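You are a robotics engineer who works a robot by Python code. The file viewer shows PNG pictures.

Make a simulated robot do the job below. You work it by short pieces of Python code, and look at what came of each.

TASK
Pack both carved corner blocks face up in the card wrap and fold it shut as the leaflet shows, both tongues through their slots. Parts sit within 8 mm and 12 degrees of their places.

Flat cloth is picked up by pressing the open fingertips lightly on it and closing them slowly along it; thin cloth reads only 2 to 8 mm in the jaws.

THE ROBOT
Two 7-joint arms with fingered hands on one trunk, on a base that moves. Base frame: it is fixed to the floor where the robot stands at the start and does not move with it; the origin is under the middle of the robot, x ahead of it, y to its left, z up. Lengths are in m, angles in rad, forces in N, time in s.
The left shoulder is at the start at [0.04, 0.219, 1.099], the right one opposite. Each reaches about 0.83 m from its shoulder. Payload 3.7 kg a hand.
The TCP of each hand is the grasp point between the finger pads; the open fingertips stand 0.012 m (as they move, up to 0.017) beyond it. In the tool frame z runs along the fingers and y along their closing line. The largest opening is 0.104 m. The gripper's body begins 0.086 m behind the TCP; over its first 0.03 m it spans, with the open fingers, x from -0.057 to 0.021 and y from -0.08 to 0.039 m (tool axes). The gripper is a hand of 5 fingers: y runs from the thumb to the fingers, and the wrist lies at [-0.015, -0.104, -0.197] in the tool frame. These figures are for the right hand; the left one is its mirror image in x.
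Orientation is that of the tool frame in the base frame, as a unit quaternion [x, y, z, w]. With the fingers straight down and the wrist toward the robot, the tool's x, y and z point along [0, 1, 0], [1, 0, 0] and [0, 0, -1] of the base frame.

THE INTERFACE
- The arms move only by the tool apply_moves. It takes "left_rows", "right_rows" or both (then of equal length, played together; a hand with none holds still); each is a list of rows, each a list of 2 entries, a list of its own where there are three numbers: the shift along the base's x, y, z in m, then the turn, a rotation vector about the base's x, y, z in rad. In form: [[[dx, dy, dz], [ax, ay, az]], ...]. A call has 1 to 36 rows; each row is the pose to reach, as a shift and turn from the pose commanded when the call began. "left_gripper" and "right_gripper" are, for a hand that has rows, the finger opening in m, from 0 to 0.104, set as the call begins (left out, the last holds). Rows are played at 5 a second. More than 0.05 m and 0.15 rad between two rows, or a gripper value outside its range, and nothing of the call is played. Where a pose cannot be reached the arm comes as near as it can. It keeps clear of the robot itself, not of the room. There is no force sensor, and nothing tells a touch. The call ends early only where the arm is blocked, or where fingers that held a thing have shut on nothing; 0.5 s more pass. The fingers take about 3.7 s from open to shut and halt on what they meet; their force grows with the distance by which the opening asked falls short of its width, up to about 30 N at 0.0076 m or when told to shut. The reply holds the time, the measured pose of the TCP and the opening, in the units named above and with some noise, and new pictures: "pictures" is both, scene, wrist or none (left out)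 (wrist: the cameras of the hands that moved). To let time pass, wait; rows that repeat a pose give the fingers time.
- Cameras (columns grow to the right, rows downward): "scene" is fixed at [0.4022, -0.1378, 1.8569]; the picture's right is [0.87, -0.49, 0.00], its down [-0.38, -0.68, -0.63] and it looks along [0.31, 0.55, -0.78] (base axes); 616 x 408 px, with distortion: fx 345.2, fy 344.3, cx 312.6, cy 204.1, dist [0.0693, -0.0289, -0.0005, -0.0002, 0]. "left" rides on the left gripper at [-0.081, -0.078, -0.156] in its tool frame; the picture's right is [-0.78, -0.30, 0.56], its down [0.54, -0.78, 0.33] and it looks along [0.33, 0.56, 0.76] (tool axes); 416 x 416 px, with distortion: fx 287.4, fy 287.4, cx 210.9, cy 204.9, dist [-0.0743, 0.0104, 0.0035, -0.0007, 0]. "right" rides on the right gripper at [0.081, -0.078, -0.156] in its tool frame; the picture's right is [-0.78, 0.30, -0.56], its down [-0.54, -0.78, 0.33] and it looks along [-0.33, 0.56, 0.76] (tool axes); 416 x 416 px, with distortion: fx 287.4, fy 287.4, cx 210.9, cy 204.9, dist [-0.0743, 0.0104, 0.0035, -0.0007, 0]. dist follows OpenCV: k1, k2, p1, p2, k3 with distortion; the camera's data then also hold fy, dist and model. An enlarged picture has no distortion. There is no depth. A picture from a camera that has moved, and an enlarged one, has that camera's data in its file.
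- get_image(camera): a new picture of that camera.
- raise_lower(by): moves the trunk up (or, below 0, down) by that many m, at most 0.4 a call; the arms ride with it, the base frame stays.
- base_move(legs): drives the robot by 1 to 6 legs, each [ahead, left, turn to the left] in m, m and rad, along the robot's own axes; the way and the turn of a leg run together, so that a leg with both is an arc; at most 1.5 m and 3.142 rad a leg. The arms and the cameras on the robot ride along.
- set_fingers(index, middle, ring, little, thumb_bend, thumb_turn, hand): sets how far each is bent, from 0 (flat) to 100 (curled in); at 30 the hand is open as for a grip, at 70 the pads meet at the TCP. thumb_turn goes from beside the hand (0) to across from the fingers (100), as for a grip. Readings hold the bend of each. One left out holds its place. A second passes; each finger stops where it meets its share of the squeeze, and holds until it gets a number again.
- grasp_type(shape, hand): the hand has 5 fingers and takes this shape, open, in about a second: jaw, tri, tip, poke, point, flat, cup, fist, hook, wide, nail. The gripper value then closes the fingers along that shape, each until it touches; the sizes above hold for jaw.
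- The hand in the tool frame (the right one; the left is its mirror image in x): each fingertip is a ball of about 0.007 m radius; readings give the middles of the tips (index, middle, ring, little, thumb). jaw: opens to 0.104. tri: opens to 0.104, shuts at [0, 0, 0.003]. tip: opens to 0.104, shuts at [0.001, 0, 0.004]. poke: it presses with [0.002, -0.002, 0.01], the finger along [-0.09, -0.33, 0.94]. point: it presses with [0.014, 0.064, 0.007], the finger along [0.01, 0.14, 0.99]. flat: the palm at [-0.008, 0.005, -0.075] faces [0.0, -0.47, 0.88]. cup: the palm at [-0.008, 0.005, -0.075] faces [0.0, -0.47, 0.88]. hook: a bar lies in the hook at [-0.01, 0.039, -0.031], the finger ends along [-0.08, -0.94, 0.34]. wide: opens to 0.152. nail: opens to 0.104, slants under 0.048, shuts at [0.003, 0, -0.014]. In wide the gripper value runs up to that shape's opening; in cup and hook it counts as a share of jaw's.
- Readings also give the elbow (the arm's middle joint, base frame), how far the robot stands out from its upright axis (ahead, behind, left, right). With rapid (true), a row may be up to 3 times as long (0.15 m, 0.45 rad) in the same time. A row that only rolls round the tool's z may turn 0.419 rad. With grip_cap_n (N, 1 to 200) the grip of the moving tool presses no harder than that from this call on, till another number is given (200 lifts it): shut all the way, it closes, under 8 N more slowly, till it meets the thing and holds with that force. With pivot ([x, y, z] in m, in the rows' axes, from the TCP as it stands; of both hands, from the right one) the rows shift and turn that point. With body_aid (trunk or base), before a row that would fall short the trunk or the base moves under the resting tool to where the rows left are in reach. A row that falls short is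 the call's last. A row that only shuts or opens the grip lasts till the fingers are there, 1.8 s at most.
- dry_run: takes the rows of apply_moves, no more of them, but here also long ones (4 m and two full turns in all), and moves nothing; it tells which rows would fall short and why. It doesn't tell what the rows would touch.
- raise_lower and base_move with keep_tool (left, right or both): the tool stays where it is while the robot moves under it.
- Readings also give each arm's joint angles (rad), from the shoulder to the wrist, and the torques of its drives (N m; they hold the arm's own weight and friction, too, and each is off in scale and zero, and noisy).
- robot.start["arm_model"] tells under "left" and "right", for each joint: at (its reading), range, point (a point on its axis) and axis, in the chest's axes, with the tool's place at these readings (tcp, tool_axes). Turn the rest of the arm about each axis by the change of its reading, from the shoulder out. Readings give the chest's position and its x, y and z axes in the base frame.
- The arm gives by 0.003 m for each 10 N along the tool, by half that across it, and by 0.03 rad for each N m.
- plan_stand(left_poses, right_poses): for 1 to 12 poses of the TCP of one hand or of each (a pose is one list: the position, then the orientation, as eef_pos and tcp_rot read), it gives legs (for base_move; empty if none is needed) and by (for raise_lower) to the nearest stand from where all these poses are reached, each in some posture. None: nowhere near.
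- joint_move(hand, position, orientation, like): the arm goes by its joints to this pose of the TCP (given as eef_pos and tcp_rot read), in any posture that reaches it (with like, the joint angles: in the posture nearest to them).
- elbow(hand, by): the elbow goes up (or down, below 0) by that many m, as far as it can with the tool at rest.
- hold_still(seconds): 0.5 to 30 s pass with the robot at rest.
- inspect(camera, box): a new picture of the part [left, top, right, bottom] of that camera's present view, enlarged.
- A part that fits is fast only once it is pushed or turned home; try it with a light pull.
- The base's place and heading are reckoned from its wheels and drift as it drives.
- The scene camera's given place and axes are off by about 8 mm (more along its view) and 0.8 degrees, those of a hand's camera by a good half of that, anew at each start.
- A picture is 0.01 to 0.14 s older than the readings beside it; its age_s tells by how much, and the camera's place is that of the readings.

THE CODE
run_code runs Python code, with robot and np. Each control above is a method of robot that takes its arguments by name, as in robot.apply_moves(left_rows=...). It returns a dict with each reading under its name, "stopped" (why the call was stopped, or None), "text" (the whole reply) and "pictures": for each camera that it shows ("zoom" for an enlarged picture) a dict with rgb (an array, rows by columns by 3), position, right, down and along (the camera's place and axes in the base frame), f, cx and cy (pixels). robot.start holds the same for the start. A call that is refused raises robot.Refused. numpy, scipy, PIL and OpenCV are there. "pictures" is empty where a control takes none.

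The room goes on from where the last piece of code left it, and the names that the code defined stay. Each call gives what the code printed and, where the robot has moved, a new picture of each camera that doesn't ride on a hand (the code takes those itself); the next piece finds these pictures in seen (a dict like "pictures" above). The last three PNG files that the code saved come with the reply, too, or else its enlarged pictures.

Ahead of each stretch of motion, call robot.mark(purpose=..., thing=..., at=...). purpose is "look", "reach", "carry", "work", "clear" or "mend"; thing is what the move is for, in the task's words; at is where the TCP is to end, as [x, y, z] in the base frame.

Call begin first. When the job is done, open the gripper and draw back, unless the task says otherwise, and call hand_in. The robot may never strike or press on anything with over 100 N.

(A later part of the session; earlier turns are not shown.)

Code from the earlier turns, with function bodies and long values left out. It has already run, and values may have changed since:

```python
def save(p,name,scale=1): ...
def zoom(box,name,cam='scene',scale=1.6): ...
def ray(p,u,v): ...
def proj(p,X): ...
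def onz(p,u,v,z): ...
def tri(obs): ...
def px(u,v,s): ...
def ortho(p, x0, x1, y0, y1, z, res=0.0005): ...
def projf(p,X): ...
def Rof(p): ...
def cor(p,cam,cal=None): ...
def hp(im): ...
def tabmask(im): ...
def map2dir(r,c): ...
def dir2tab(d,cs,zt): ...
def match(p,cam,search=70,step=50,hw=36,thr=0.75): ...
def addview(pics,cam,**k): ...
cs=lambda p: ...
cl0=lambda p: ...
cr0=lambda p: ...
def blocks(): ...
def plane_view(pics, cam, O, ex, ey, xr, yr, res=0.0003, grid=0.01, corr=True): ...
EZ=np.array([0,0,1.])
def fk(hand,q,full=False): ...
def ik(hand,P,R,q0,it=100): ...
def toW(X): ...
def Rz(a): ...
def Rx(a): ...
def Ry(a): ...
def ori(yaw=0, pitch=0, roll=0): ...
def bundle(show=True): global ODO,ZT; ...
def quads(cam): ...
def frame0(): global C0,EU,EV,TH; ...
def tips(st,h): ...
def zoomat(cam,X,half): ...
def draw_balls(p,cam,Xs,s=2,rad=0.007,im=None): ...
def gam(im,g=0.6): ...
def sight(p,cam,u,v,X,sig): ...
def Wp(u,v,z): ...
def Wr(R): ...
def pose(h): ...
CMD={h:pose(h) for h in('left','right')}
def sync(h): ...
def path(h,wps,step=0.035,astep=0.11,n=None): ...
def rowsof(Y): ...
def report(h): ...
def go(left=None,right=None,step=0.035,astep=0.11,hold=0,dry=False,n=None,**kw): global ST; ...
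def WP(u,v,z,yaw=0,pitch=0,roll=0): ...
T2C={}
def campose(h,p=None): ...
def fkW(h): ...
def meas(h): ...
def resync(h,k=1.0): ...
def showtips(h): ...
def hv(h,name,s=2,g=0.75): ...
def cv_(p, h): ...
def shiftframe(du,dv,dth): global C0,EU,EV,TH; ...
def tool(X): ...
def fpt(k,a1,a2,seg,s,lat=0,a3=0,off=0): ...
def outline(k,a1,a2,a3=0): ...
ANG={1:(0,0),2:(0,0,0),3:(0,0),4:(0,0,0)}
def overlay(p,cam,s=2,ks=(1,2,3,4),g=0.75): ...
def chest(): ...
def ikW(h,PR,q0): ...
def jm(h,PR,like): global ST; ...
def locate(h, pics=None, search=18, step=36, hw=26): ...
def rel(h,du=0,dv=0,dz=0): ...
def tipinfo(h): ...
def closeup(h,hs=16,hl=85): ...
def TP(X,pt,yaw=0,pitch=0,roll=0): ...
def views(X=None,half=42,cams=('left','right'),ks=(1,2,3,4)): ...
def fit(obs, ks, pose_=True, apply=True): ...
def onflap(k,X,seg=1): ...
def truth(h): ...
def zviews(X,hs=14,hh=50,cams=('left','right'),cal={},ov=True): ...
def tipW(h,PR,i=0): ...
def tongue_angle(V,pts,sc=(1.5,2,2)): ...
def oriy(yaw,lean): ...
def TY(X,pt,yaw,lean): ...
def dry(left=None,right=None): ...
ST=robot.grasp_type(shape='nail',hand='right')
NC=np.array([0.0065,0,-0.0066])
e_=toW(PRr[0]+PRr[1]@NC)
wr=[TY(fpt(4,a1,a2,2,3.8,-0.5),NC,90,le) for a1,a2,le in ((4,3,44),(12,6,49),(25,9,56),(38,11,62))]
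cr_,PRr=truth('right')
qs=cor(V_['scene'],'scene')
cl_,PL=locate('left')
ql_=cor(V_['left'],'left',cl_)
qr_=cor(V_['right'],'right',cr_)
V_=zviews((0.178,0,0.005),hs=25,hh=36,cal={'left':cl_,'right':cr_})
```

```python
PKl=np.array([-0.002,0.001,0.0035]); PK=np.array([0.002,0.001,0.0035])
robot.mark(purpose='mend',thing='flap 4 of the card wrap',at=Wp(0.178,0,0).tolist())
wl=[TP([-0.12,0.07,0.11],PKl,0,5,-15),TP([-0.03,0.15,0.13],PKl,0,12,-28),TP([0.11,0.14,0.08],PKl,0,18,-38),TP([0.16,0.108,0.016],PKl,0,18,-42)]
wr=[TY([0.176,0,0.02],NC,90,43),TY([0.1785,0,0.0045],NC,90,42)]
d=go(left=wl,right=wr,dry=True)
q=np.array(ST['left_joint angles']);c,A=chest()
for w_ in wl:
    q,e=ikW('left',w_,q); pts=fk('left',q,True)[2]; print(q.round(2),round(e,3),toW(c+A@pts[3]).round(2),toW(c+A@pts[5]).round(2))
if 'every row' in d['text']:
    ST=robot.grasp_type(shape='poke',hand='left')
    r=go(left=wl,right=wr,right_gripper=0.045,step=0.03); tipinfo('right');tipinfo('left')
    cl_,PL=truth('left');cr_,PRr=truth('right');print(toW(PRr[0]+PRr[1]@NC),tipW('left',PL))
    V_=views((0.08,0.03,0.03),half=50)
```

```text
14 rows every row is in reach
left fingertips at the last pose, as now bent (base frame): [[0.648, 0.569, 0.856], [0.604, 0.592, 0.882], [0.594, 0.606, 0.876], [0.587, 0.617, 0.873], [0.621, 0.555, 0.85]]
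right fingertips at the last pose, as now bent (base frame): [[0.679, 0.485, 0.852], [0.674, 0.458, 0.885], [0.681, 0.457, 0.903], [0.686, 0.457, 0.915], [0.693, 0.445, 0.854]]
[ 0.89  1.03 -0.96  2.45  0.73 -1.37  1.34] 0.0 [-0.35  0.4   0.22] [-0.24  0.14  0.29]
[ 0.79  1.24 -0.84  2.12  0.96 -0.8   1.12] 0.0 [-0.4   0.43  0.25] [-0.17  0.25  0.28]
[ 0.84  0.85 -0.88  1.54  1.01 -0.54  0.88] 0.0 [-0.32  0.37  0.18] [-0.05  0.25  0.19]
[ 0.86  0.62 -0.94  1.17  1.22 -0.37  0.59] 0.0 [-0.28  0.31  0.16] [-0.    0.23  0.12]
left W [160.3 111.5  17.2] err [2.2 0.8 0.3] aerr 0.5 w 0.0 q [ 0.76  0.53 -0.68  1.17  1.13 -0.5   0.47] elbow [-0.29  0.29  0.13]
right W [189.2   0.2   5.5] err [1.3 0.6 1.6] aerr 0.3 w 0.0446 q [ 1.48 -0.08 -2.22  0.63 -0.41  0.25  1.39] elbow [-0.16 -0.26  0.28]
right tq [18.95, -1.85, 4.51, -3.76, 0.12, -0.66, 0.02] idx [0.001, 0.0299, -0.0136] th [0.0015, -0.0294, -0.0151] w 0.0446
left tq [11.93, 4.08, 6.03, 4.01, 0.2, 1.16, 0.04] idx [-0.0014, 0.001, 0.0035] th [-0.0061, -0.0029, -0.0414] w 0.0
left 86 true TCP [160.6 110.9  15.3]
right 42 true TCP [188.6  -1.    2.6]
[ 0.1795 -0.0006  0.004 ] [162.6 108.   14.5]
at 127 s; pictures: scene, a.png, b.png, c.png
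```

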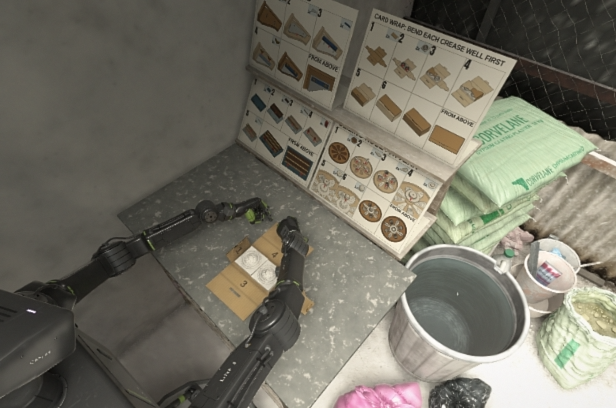

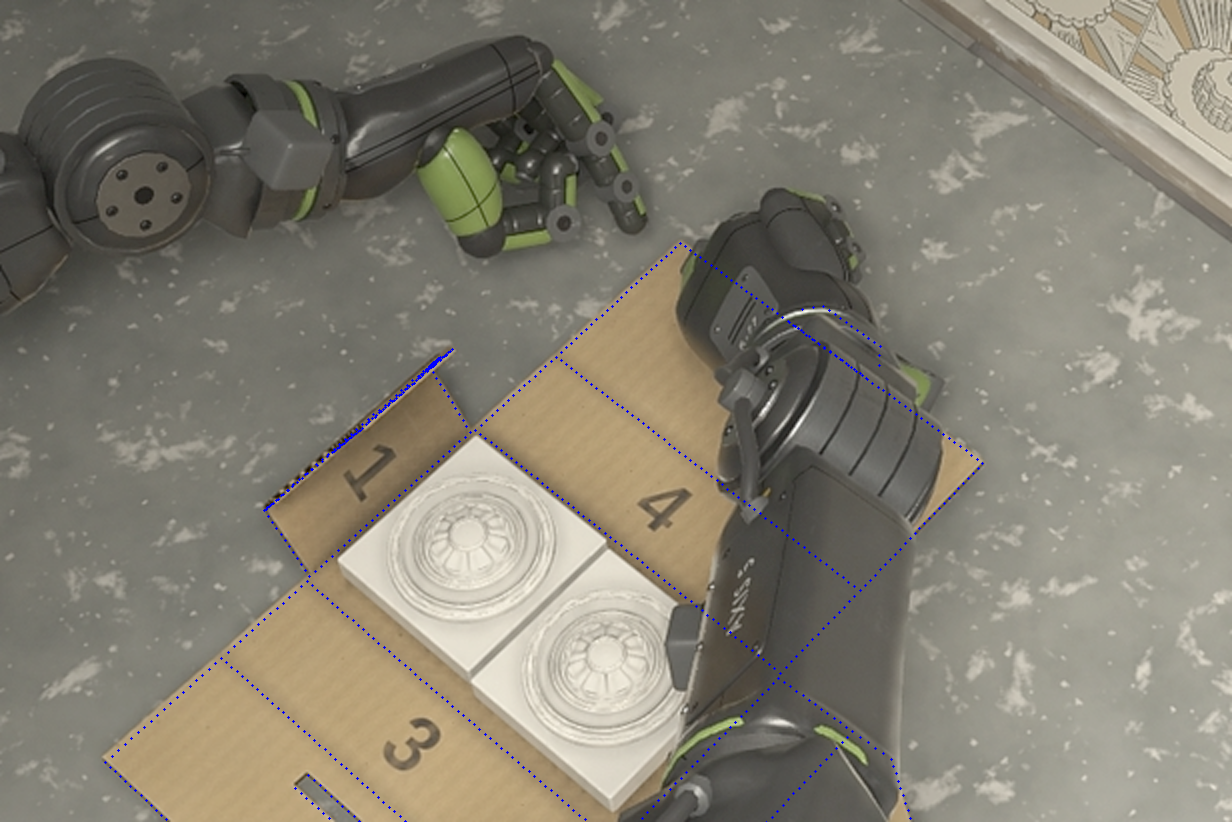

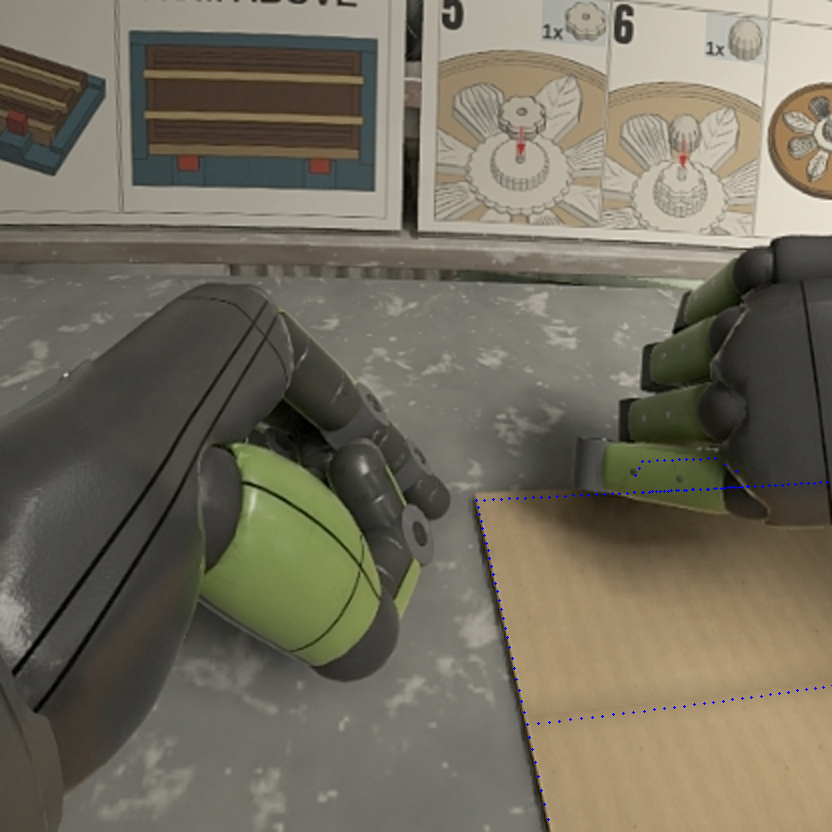

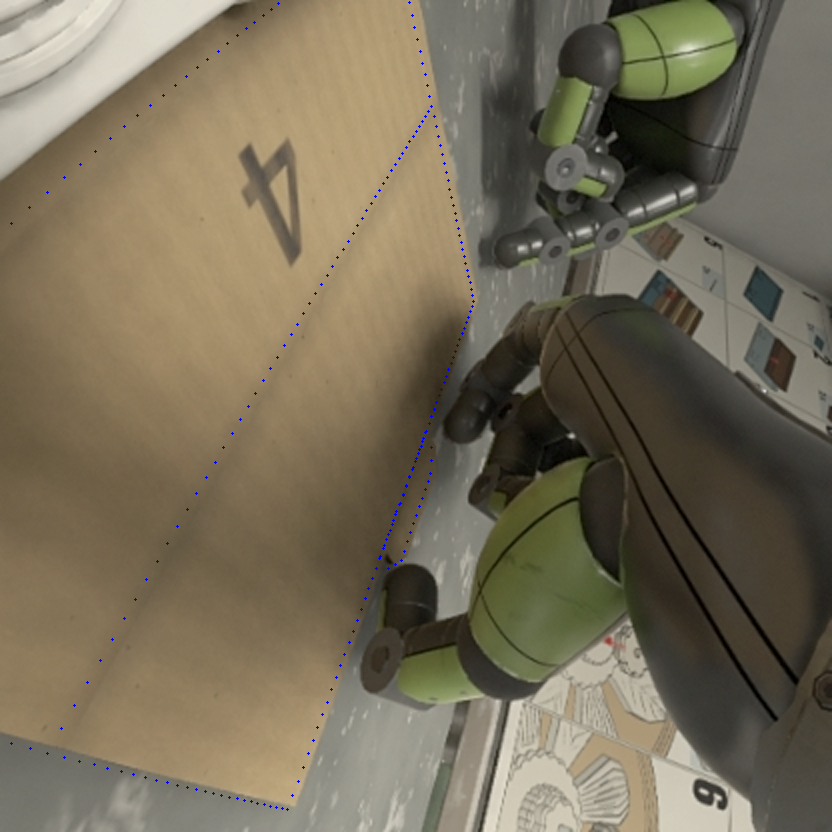

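```python
qs=cor(V_['scene'],'scene');ql_=cor(V_['left'],'left',cl_);qr_=cor(V_['right'],'right',cr_)
for nm,a_,b_,c_ in (('thIP',(563,221),(420,533),(565,168)),('thMCP',(483,238),(362,635),(590,55)),('iDIP',(626,187),(419,457),(553,252)),('iPIP',(599,137),(372,401),(610,235)),('tip',(633,219),(427,497),(510,250))):
    X_,e=tri([(qs,*px(*a_,2)),(ql_,*px(*b_,2)),(qr_,*px(*c_,2))]); print(nm,(toW(X_)*1000).round(1),(PL[1].T@(X_-PL[0])*1000).round(1),e)
r=go(right=[TY([0.178,0,-0.0012],NC,90,42)],step=0.003); tipinfo('right')
cr_,PRr=locate('right');e_=toW(PRr[0]+PRr[1]@NC);print(e_)
assert e_[2]<0.0015 and abs(e_[1])<0.003
r=go(right=[CMD['right']],right_gripper=0.028,grip_cap_n=7); tipinfo('right')
cr_,PRr=truth('right');e_=toW(PRr[0]+PRr[1]@NC);print(e_)
z=zoomat('right',Wp(0.178,0,0.005),60);save(gam(z['rgb']),'a.png',2)
if ST['right_width']>0.033:
    robot.mark(purpose='work',thing='flap 4 of the card wrap',at=Wp(*fpt(4,13,0,2,4)).tolist())
    r=go(right=[TY(fpt(4,a1,0,2,e_[0]*1000-174+0.3,e_[1]*1000),NC,90,le) for a1,le in ((6,44),(13.5,48))],step=0.007); tipinfo('right')
    cr_,PRr=truth('right');print(toW(PRr[0]+PRr[1]@NC))
    ANG[4]=(13,0,0)
for h,n in(('left','b.png'),('right','c.png')):
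    V_[h]=robot.get_image(camera=h)['pictures'][h]; save(overlay(V_[h],h,2),n)
```

```text
thIP [133.7 116.3  36.4] [ -9.8 -20.  -25.9] [0.0008, 0.0006, 0.0005]
thMCP [101.8 132.6  43.3] [ -2.4 -45.6 -50.8] [0.0005, 0.0003, 0.0006]
iDIP [167.7 112.2  30.9] [-9.2 10.4 -9.2] [0.0003, 0.0002, 0.0002]
iPIP [169.9 127.5  52.1] [-12.   20.3 -33.4] [0.0008, 0.0008, 0.0006]
tip [164.9 108.3  14. ] [-0.8  3.2  4.4] [0.0006, 0.0005, 0.0004]
right W [187.    1.6   0.2] err [-0.7  1.5  2. ] aerr 0.1 w 0.0444 q [ 1.44 -0.06 -2.13  0.62 -0.6   0.26  1.49] elbow [-0.16 -0.26  0.27]
right tq [16.94, -2.19, 4.03, -2.62, 0.22, -0.35, 0.04] idx [0.001, 0.0299, -0.0136] th [0.0005, -0.0307, -0.0147] w 0.0444
right 40 true TCP [187.2  -0.7  -1.6]
[ 0.178  -0.0006 -0.0011]
right W [187.1   1.9   0.4] err [-0.7  1.8  2.2] aerr 0.2 w 0.0371 q [ 1.44 -0.06 -2.14  0.62 -0.59  0.26  1.49] elbow [-0.16 -0.26  0.27]
right tq [17.27, -1.72, 3.55, -3.1, 0.09, -0.44, 0.13] idx [0.0009, 0.0259, -0.014] th [-0.0002, -0.0275, -0.0158] w 0.0371
right 43 true TCP [187.4  -0.4  -1.4]
[ 0.1781  0.0003 -0.0003]
right W [182.8   1.   31.5] err [-1.3  0.2 -0.6] aerr 0.2 w 0.0358 q [ 1.58 -0.01 -2.27  0.86 -0.78  0.06  1.77] elbow [-0.16 -0.28  0.31]
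right tq [19.87, -1.43, 5.38, -3.95, 0.06, -1.07, 0.0] idx [0.0018, 0.0242, -0.0134] th [0.0012, -0.0263, -0.0156] w 0.0358
right 29 true TCP [184.1  -0.3  30.8]
[0.1745 0.0001 0.0306]
at 131 s; pictures: scene, a.png, b.png, c.png
```

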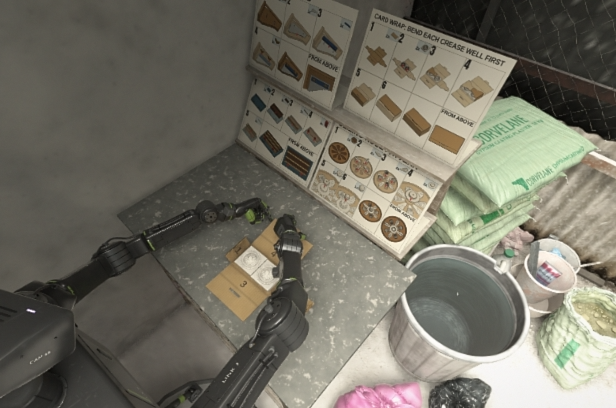

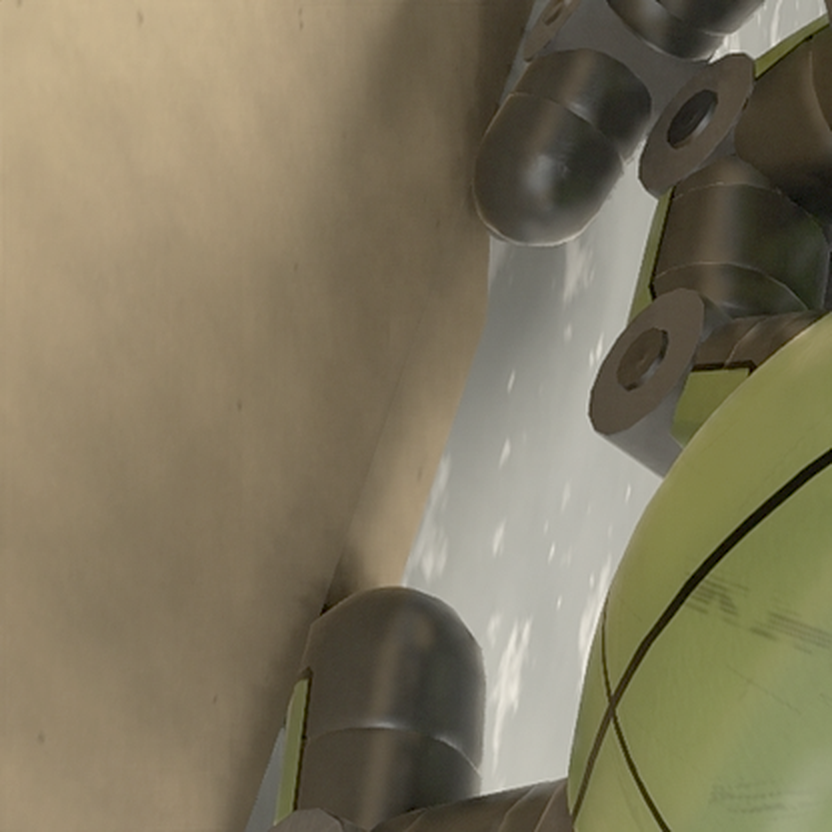

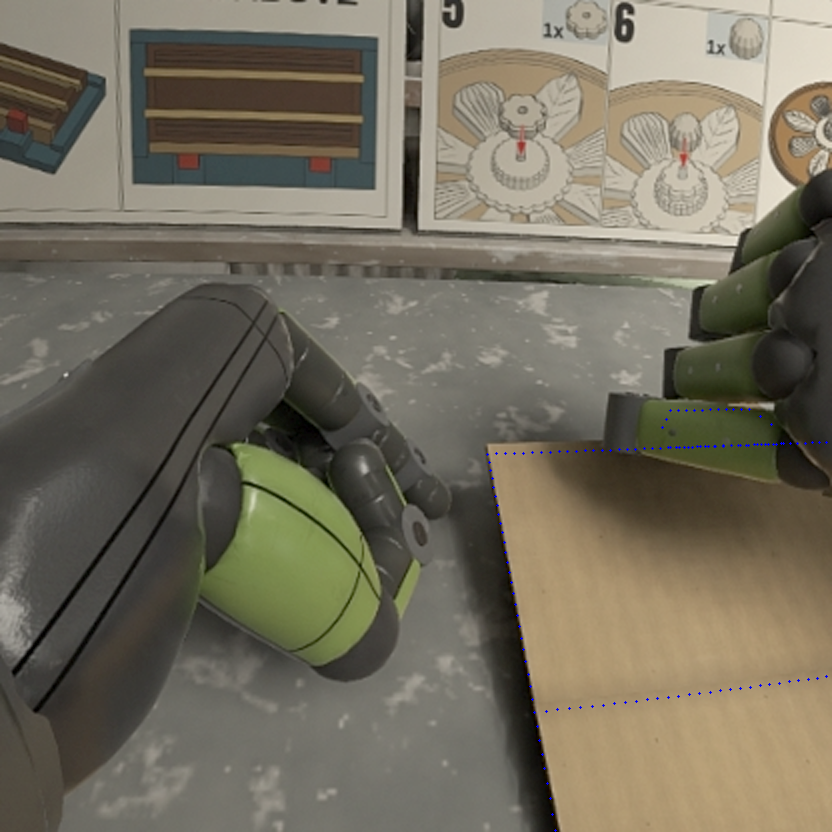

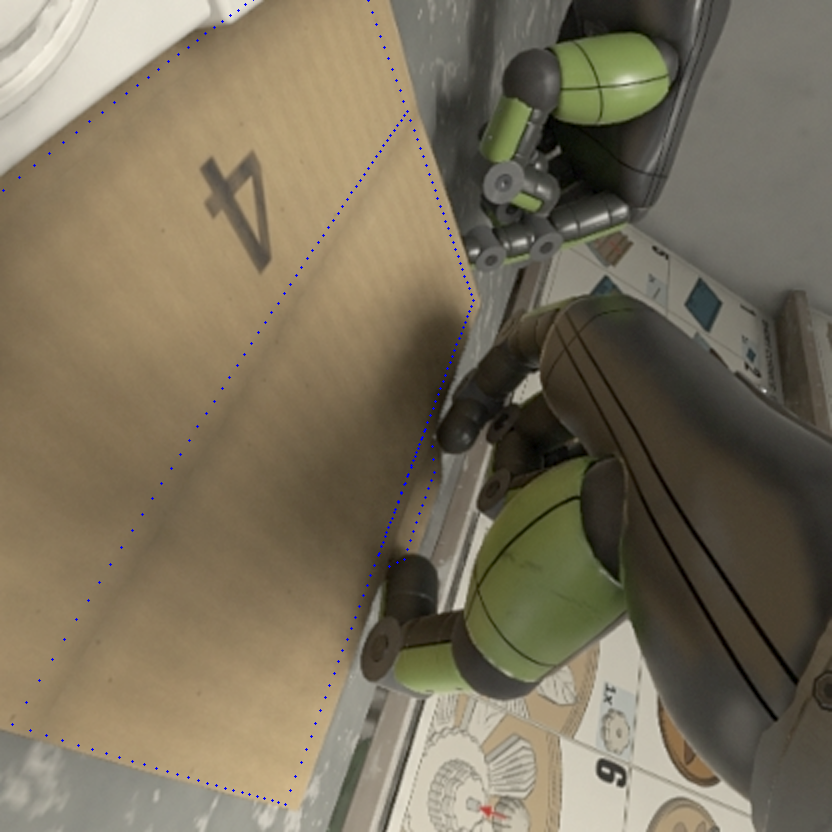

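```python
r=go(left=[TP([0.160,0.098,0.0115],PKl,-10,20,-42),TP([0.159,0.0825,0.0105],PKl,-12,20,-42)],step=0.008)
cl_,PL=truth('left');t_=tipW('left',PL);print(t_); tipinfo('right')
if t_[1]<86 and ST['right_width']>0.033:
    robot.mark(purpose='reach',thing='tongue of flap 4',at=Wp(0.19,0,0.03).tolist())
    r=go(right=[CMD['right']],right_gripper=0.056)
for h,n in(('left','b.png'),('right','c.png')):
    V_[h]=robot.get_image(camera=h)['pictures'][h]; save(overlay(V_[h],h,2),n)
for pi_,yw in((12,0),(20,0),(15,10)):
    dry(right=[TY([0.178,0,0.06],NC,88,46),WP(0.17,-0.01,0.085,45,pi_,15),WP(0.185,-0.005,0.06,yw,pi_),WP(0.185,0,0.0,yw,pi_)])
    print(ikW('right',WP(0.185,0,0.0,yw,pi_),[1.3,0,-1.3,0.8,0.7,-1,0.9]))
```

```text
left W [154.9  87.1  12.2] err [-2.8 -0.1  0.9] aerr 0.5 w 0.0 q [ 0.79  0.48 -0.66  1.04  1.51 -0.58 -0.01] elbow [-0.28  0.27  0.13]
left 57 true TCP [155.   87.7  10.8]
[160.4  83.1  10.6]
right tq [19.98, -2.34, 5.13, -3.35, 0.07, -1.2, 0.13] idx [0.0018, 0.0242, -0.0134] th [0.0016, -0.0267, -0.0146] w 0.0358
right W [182.8   1.1  31.4] err [-1.1  0.6  0.4] aerr 0.2 w 0.0555 q [ 1.58 -0.02 -2.27  0.86 -0.78  0.06  1.77] elbow [-0.15 -0.27  0.31]
right hand would fall short: row 3, 4 (row 3: joint 3, 7 at its end (1 is at the shoulder); short by 0.019 m and 0.576 rad; another posture of the arm reaches the last pose; with body_aid the robot looks for a place from which the rows are in reach)
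(array([ 1.2391, -0.2814, -1.3369,  0.4013,  0.4118, -0.8339,  1.0635]), np.float64(4.484261165684914e-16))
right hand would fall short: row 3, 4 (row 3: joint 3, 7 at its end (1 is at the shoulder); short by 0.019 m and 0.576 rad; another posture of the arm reaches the last pose; with body_aid the robot looks for a place from which the rows are in reach)
(array([ 1.1645, -0.19  , -1.3492,  0.6227,  0.1499, -0.8794,  1.2704]), np.float64(3.971200639994013e-16))
right hand would fall short: row 3, 4 (row 3: joint 3, 7 at its end (1 is at the shoulder); short by 0.017 m and 0.401 rad; another posture of the arm reaches the last pose; with body_aid the robot looks for a place from which the rows are in reach)
(array([ 1.1944, -0.1376, -1.3302,  0.6313,  0.4   , -0.7654,  0.9703]), np.float64(2.3200126154393726e-16))
at 134 s; pictures: scene, b.png, c.png
```

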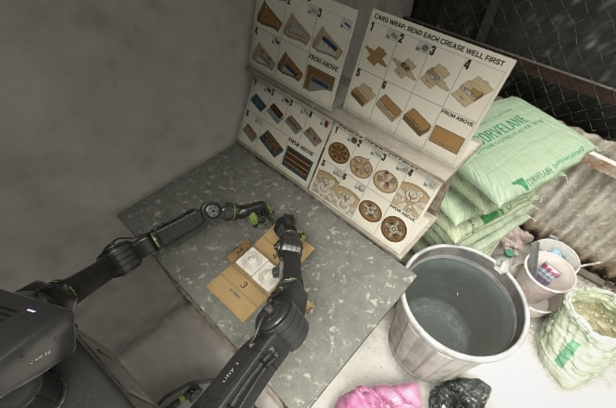

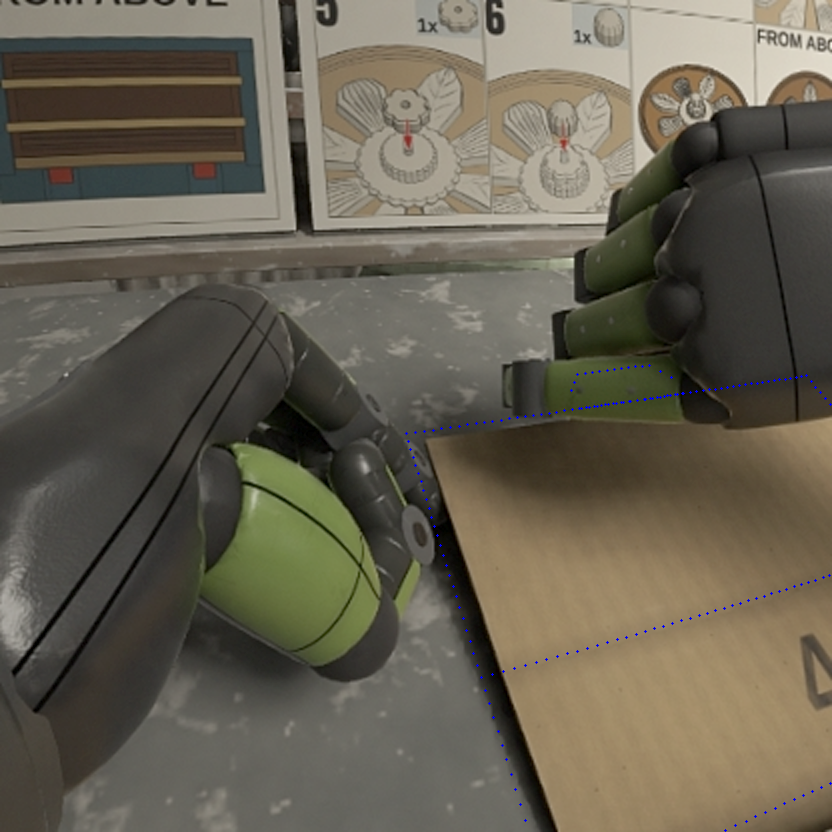

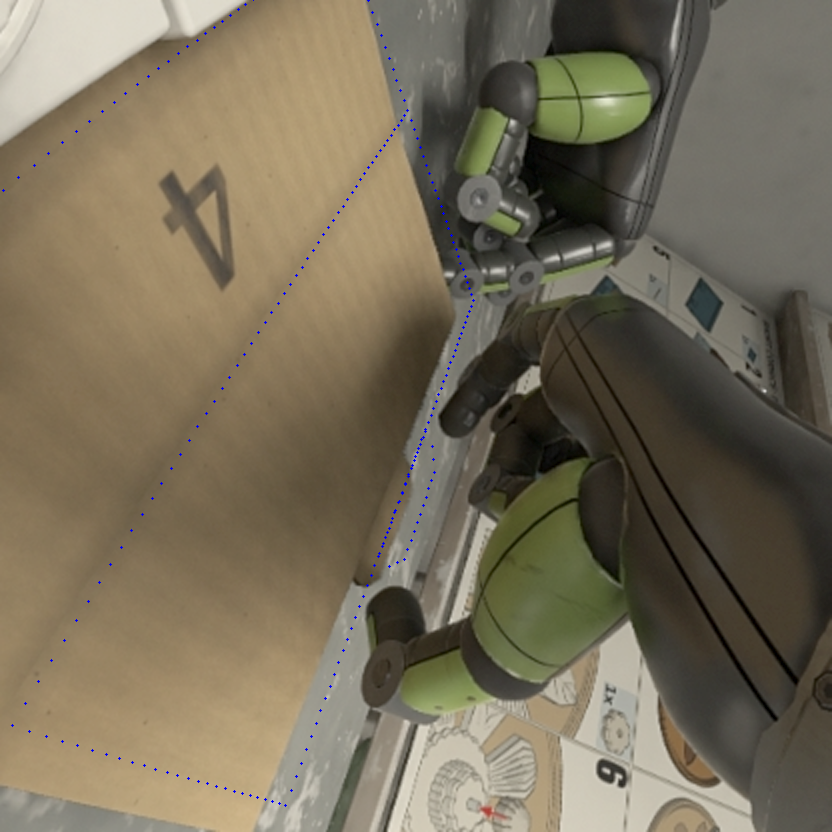

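```python
up=TY([0.172,-0.012,0.07],NC,90,48)
qa,e=ikW('right',up,ST['right_joint angles']); qa=np.array(ST['right_joint angles'])+[0.1,0.02,0,0,0,0,0]
tg=WP(0.185,-0.005,0.07,5,18)
qb,e=ikW('right',tg,[1.3,-0.15,-1.35,0.7,0.3,-0.9,1.1]); print(qb,e)
c,A=chest()
for s_ in np.linspace(0,1,7):
    P,R,pts,_=fk('right',qa+(qb-qa)*s_,True); P=c+A@P;R=A@R
    print(toW(P).round(3),'cam',toW(P+R@T2C['right'][0]).round(3),'wrist',toW(c+A@pts[5]).round(3))
```

```text
[ 1.2681 -0.0697 -1.3116  0.8497  0.3493 -0.9839  1.0837] 2.295347010237213e-16
[ 0.215 -0.012  0.103] cam [ 0.04  -0.087  0.129] wrist [ 0.063 -0.115  0.231]
[0.213 0.036 0.132] cam [ 0.033 -0.031  0.135] wrist [ 0.052 -0.088  0.224]
[0.219 0.054 0.157] cam [0.031 0.014 0.15 ] wrist [ 0.042 -0.066  0.222]
[0.227 0.048 0.165] cam [0.035 0.044 0.169] wrist [ 0.034 -0.05   0.222]
[0.229 0.028 0.15 ] cam [0.043 0.061 0.184] wrist [ 0.029 -0.039  0.223]
[0.217 0.007 0.115] cam [0.051 0.066 0.193] wrist [ 0.026 -0.034  0.225]
[ 0.185 -0.005  0.07 ] cam [0.056 0.065 0.194] wrist [ 0.027 -0.034  0.225]
at 134 s; pictures: none, as the robot has not moved
```

```python
r=go(right=[up],step=0.02)
tg=WP(0.185,-0.012,0.075,15,14,8)
qb,e=ikW('right',tg,[1.3,-0.05,-1.35,0.7,0.5,-0.9,0.9]); print(qb,e)
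jm('right',tg,qb)
ST=robot.grasp_type(shape='hook',hand='right'); print(ST['right_fingertips'],ST['right_bend'],ST['right_width'])
cl_,PL=truth('left');cr_,PRr=truth('right')
V_=views((0.08,0.0,0.03),half=55)
```

```text
right W [182.1  -9.8  71.6] err [0.  2.4 1.2] aerr 0.2 w 0.0555 q [ 1.71  0.03 -2.33  0.99 -0.73  0.05  1.82] elbow [-0.16 -0.29  0.35]
[ 1.2728  0.0389 -1.2485  0.8825  0.6629 -0.8218  0.8104] 1.9979949180637732e-16
None
right W [184.4 -11.9  74.8] err [-0.6 -0.1 -0.2] aerr 0.2 w 0.0555 q [ 1.25  0.04 -1.19  0.89  0.63 -0.84  0.78] elbow [-0.17 -0.29  0.23]
[[0.0083, 0.0331, -0.0164], [-0.0106, 0.0369, -0.0102], [-0.0271, 0.034, -0.0137], [-0.0469, 0.0247, -0.0287], [0.0492, 0.049, -0.0421]] [59.0, 52.0, 55.0, 62.0, 76.0, 17.0] 0.0397
left 136 true TCP [154.9  86.9  11.1]
right 177 true TCP [184.3 -12.3  73.5]
at 139 s; pictures: scene, a.png, b.png, c.png
```

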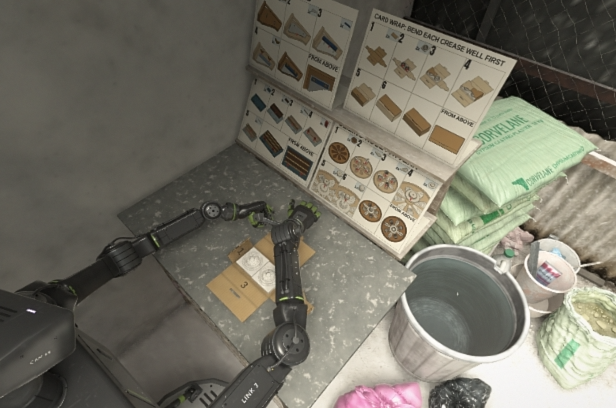

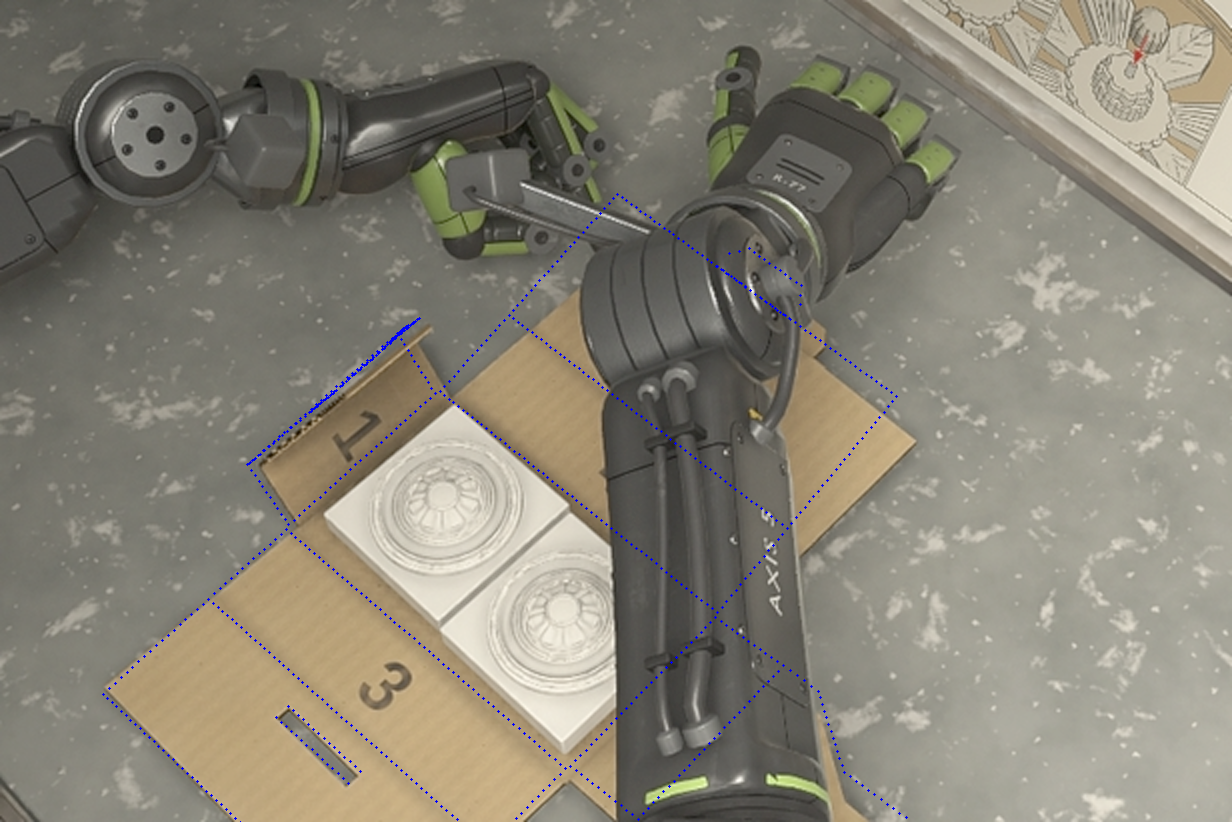

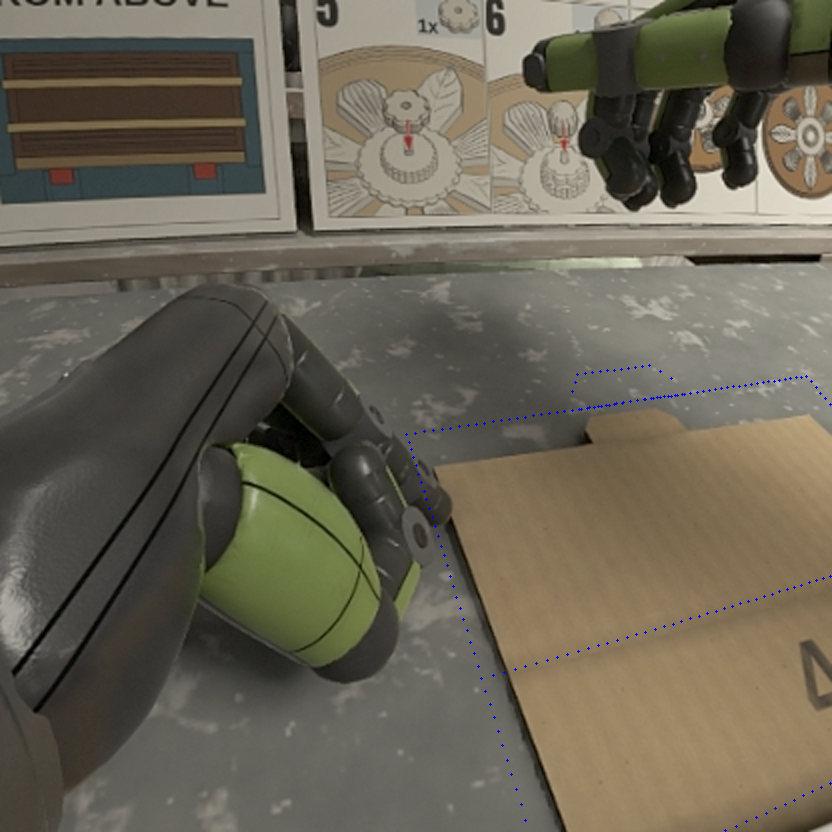

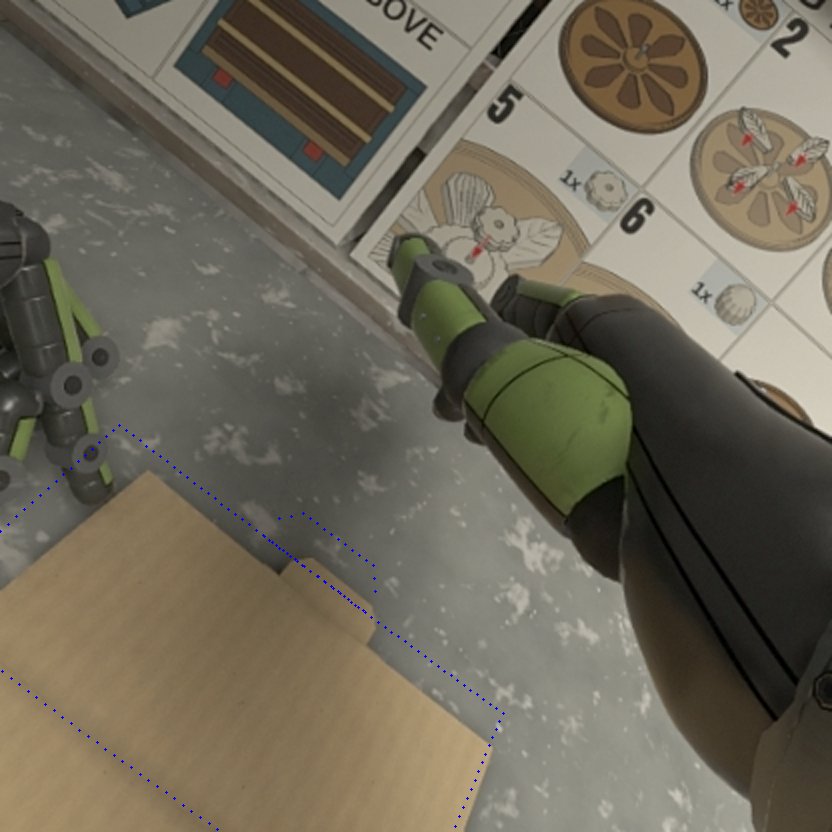

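```python
qs=cor(V_['scene'],'scene');ql_=cor(V_['left'],'left',cl_);qr_=cor(V_['right'],'right',cr_)
ANG[4]=(3,0,0)
fit([(qs,2,916,440,4,1,78.2,-88.4,1),(qs,2,105,686,3,1,59.4,-88.4,1),(qs,2,297,525,1,0,0,45.4,1),(qs,2,570,780,2,0,0,-45.4,1),(ql_,2,436,467,4,1,78.2,88.4,1),(ql_,2,810,416,4,1,78.2,-88.4,1),(qr_,2,149,470,4,1,78.2,88.4,1),(qr_,2,494,748,4,1,78.2,-88.4,1),
(ql_,2,594,415,4,2,16,16.5,1),(ql_,2,658,408,4,2,16,-16.5,1),(qr_,2,313,558,4,2,16,16.5,1),(qr_,2,373,606,4,2,16,-16.5,1)],[4])
print(fpt(4,*ANG[4][:2],1,78.2),fpt(4,*ANG[4][:2],2,16,0,ANG[4][2]),tipW('left',PL))
V_=zviews((0.17,0.06,0.005),hs=25,hh=60,cal={'left':cl_,'right':cr_})
z=zoomat('scene',Wp(0.15,-0.07,0),14);save(overlay(z,'scene',1.5),'a.png')
```

```text
shift [-1.32 -5.76 -2.43] {4: [6.2, -6.7, 5.0]} res mm [0.8 0.7 1.3 1.2 0.5 0.4 0.2 0.5 1.1 0.4 0.4 0.8]
frame [0.5201 0.4015 0.8385] 16.552309735671646
[0.1737 0.     0.0057] [0.1897 0.     0.007 ] [149.3  95.5  10.5]
at 139 s; pictures: b.png, c.png, a.png
```

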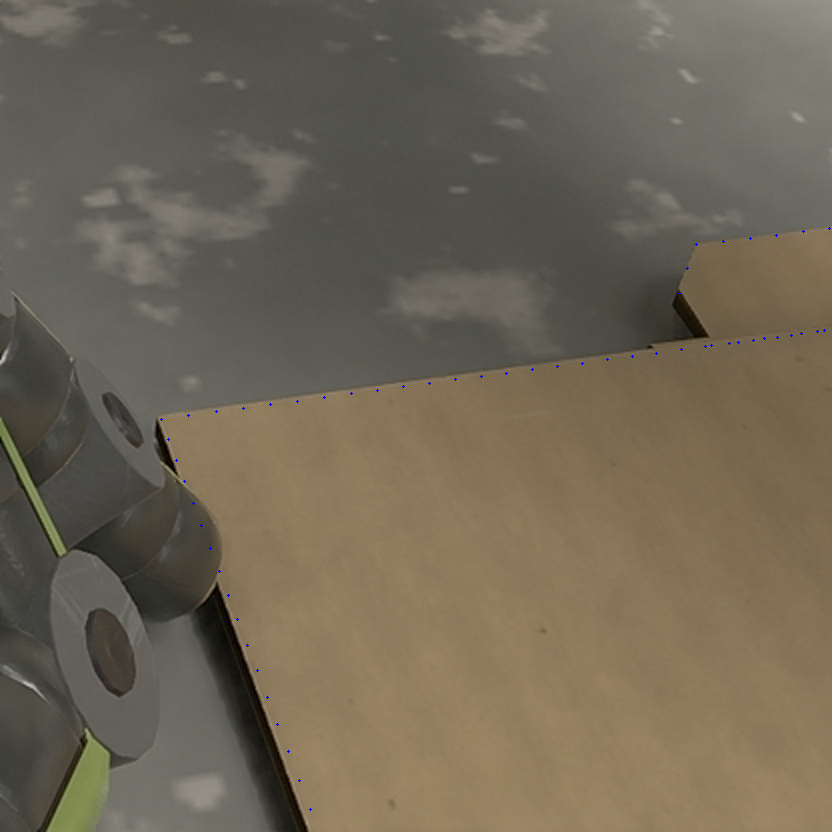

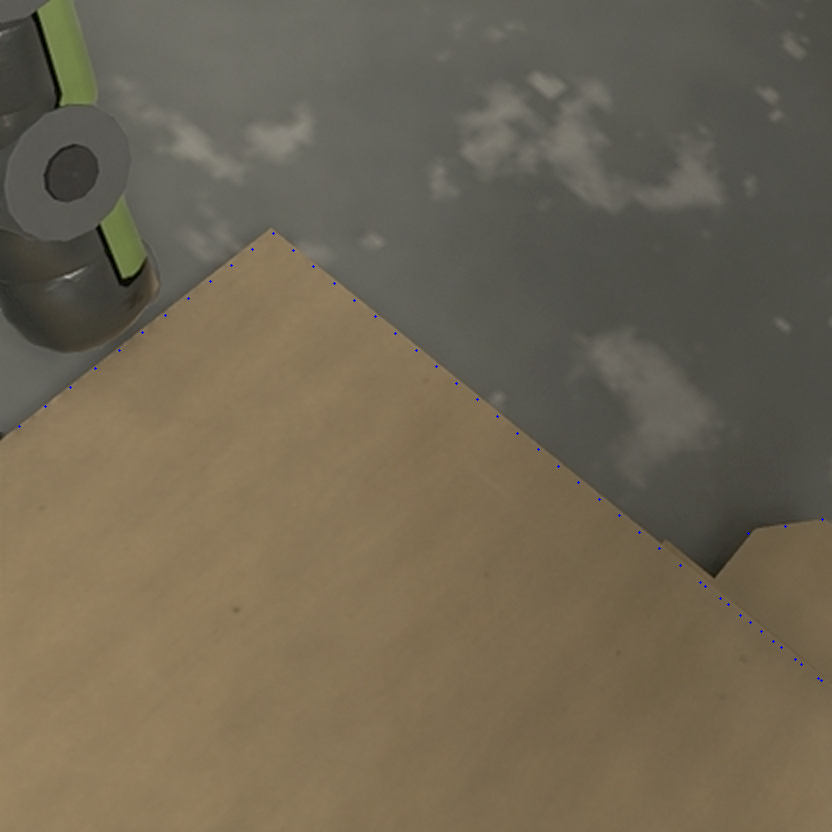

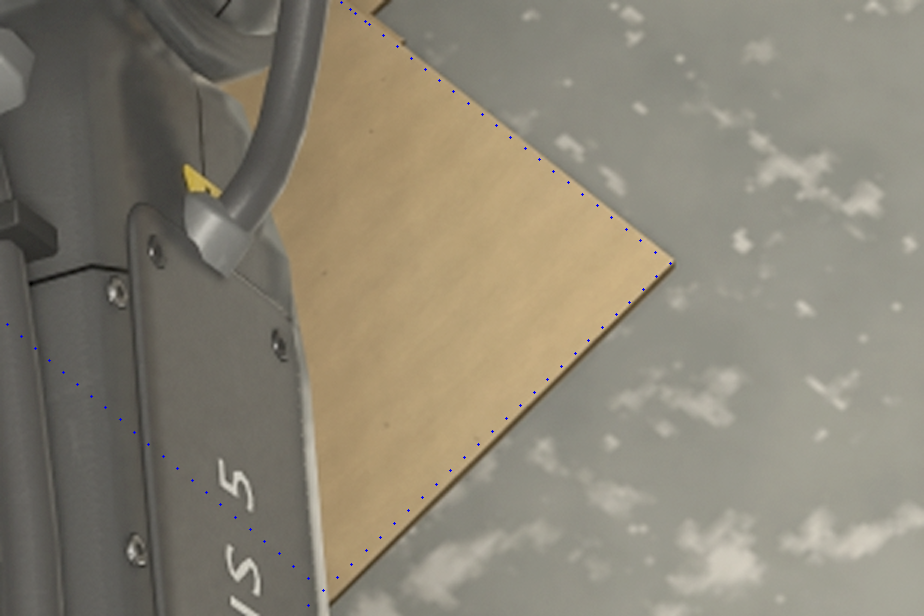

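```python
robot.mark(purpose='reach',thing='tongue of flap 4',at=Wp(0.165,0.015,0.0).tolist())
ST=robot.set_fingers(index=85,hand='right'); print(ST['right_fingertips'],ST['right_bend'])
HK=np.array(ST['right_fingertips'][1])
OR=(10,10,8)
r=go(right=[TP([0.205,0.007,0.04],HK,*OR),TP([0.2015,0.007,0.0095],HK,*OR)],left=[TP([0.135,0.112,0.04],PKl,-10,20,-42)],step=0.015); tipinfo('right')
cl_,PL=truth('left');cr_,PRr=truth('right');print([tipW('right',PRr,i) for i in range(5)], toW(PRr[0]+PRr[1]@T2C['right'][0]))
V_=zviews((0.18,0.0,0.01),hs=45,hh=60,cal={'left':cl_,'right':cr_})
```

```text
[[0.0086, 0.0265, -0.0131], [-0.0095, 0.0367, -0.011], [-0.0284, 0.0315, -0.0154], [-0.0458, 0.0216, -0.0305], [0.0499, 0.0498, -0.0426]] [66.0, 52.0, 58.0, 67.0, 76.0, 13.0]
left W [133.6 115.7  42. ] err [ 0.1 -0.   1.2] aerr 0.4 w 0.0 q [ 0.78  0.58 -0.66  1.19  1.47 -0.61  0.12] elbow [-0.3   0.3   0.14]
right W [166.6  12.3  -2.5] err [ 1.  -0.1  3.7] aerr 0.2 w 0.0475 q [ 1.24 -0.04 -1.45  0.78  0.62 -0.79  1.09] elbow [-0.16 -0.27  0.22]
right tq [17.32, -3.41, 4.55, 1.27, -0.47, 0.3, 0.0] idx [0.0082, 0.0123, -0.012] th [0.0499, 0.0498, -0.0426] w 0.0475
left 47 true TCP [133.8 114.4  41.6]
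right 76 true TCP [165.8  12.5  -4.2]
[array([175. ,  20.2,  11.2]), array([201.9,   6.6,  11.8]), array([199.4, -13.3,  12.6]), array([190.5, -34.2,  23.2]), array([200.1,  61.2,  53.2])] [0.0541 0.0543 0.1469]
at 142 s; pictures: scene, a.png, b.png, c.png
```

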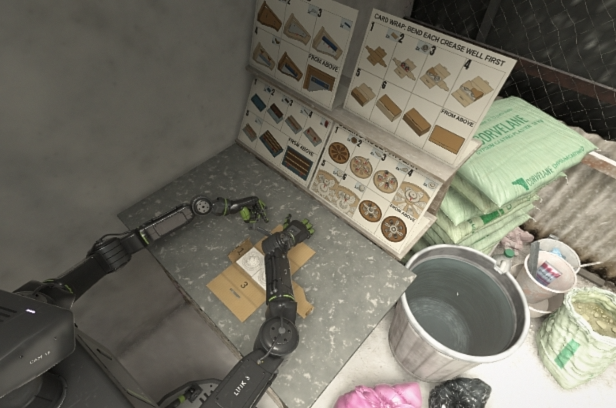

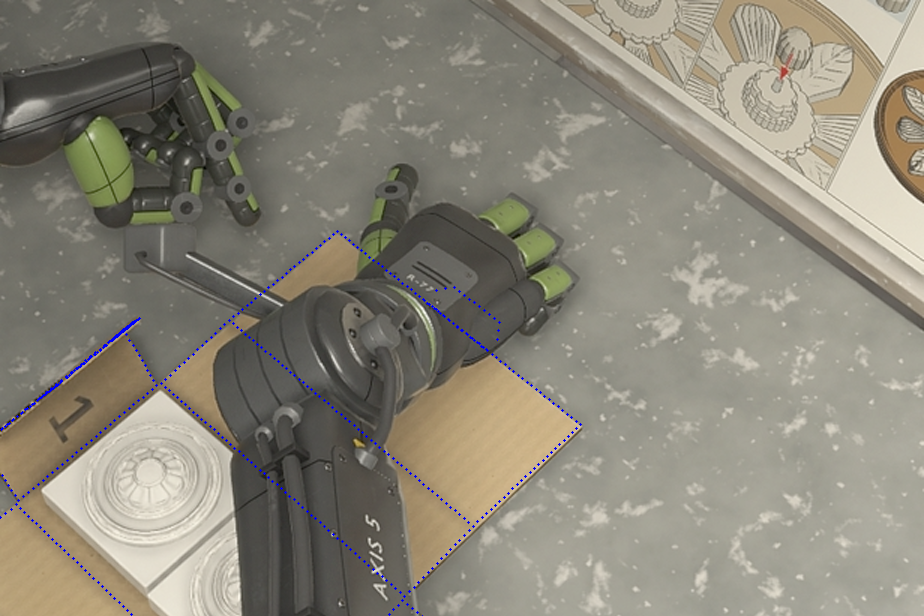

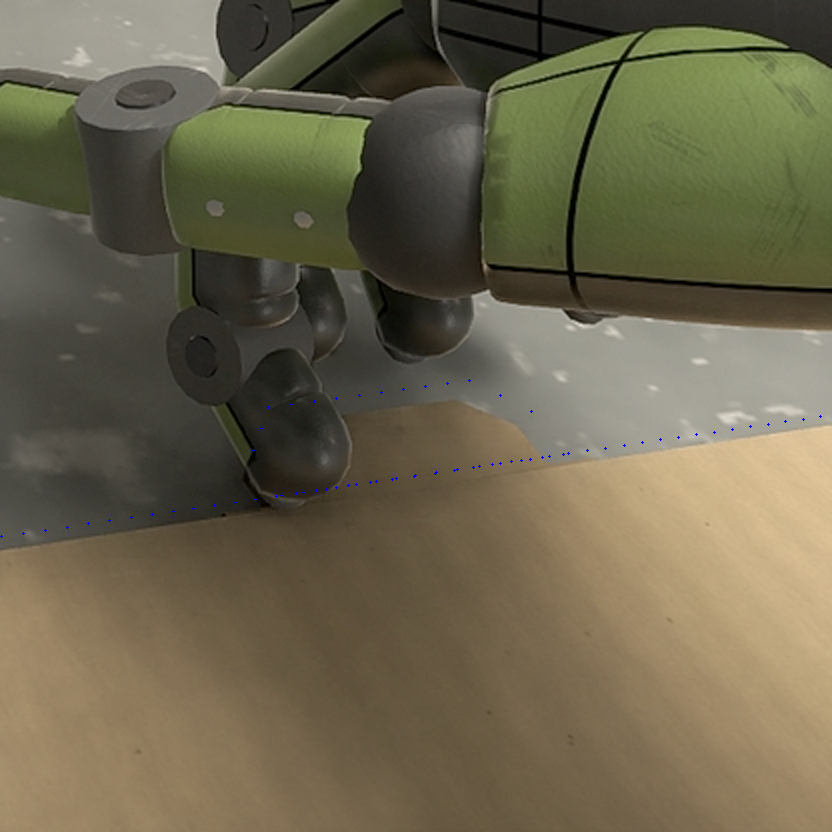

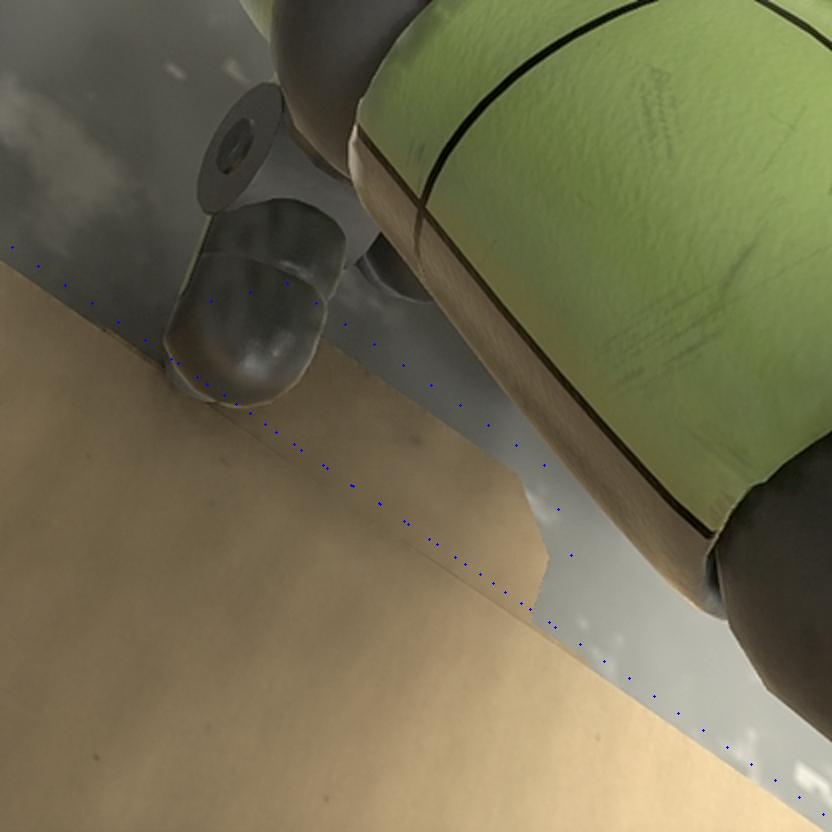

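```python
robot.mark(purpose='mend',thing='tongue of flap 4',at=Wp(0.165,0.015,0.0).tolist())
r=go(right=[TP([0.204,0.003,0.036],HK,*OR)],step=0.015)
ST=robot.set_fingers(index=0,hand='right'); print(ST['right_fingertips'],ST['right_bend'])
cl_,PL=truth('left');cr_,PRr=truth('right');print([tipW('right',PRr,i) for i in range(5)])
V_=zviews((0.18,0.0,0.02),hs=45,hh=70,cal={'left':cl_,'right':cr_})
```

```text
right W [170.    9.6  18.8] err [ 1.4  1.4 -1.5] aerr 0.2 w 0.0487 q [ 1.27 -0.01 -1.43  0.82  0.65 -0.83  1.06] elbow [-0.15 -0.27  0.23]
[[0.0064, 0.0223, -0.0072], [-0.0095, 0.0367, -0.011], [-0.0284, 0.0315, -0.0154], [-0.0458, 0.0216, -0.0305], [0.0499, 0.0498, -0.0426]] [66.0, 52.0, 58.0, 67.0, 76.0, 13.0]
left 68 true TCP [133.6 114.6  42.1]
right 100 true TCP [169.    9.2  18.5]
[array([189. ,  17.6,  30.3]), array([205.2,   3.5,  34.1]), array([202.7, -16.4,  34.9]), array([193.8, -37.3,  45.6]), array([203.5,  58.2,  75.5])]
at 145 s; pictures: scene, a.png, b.png, c.png
```

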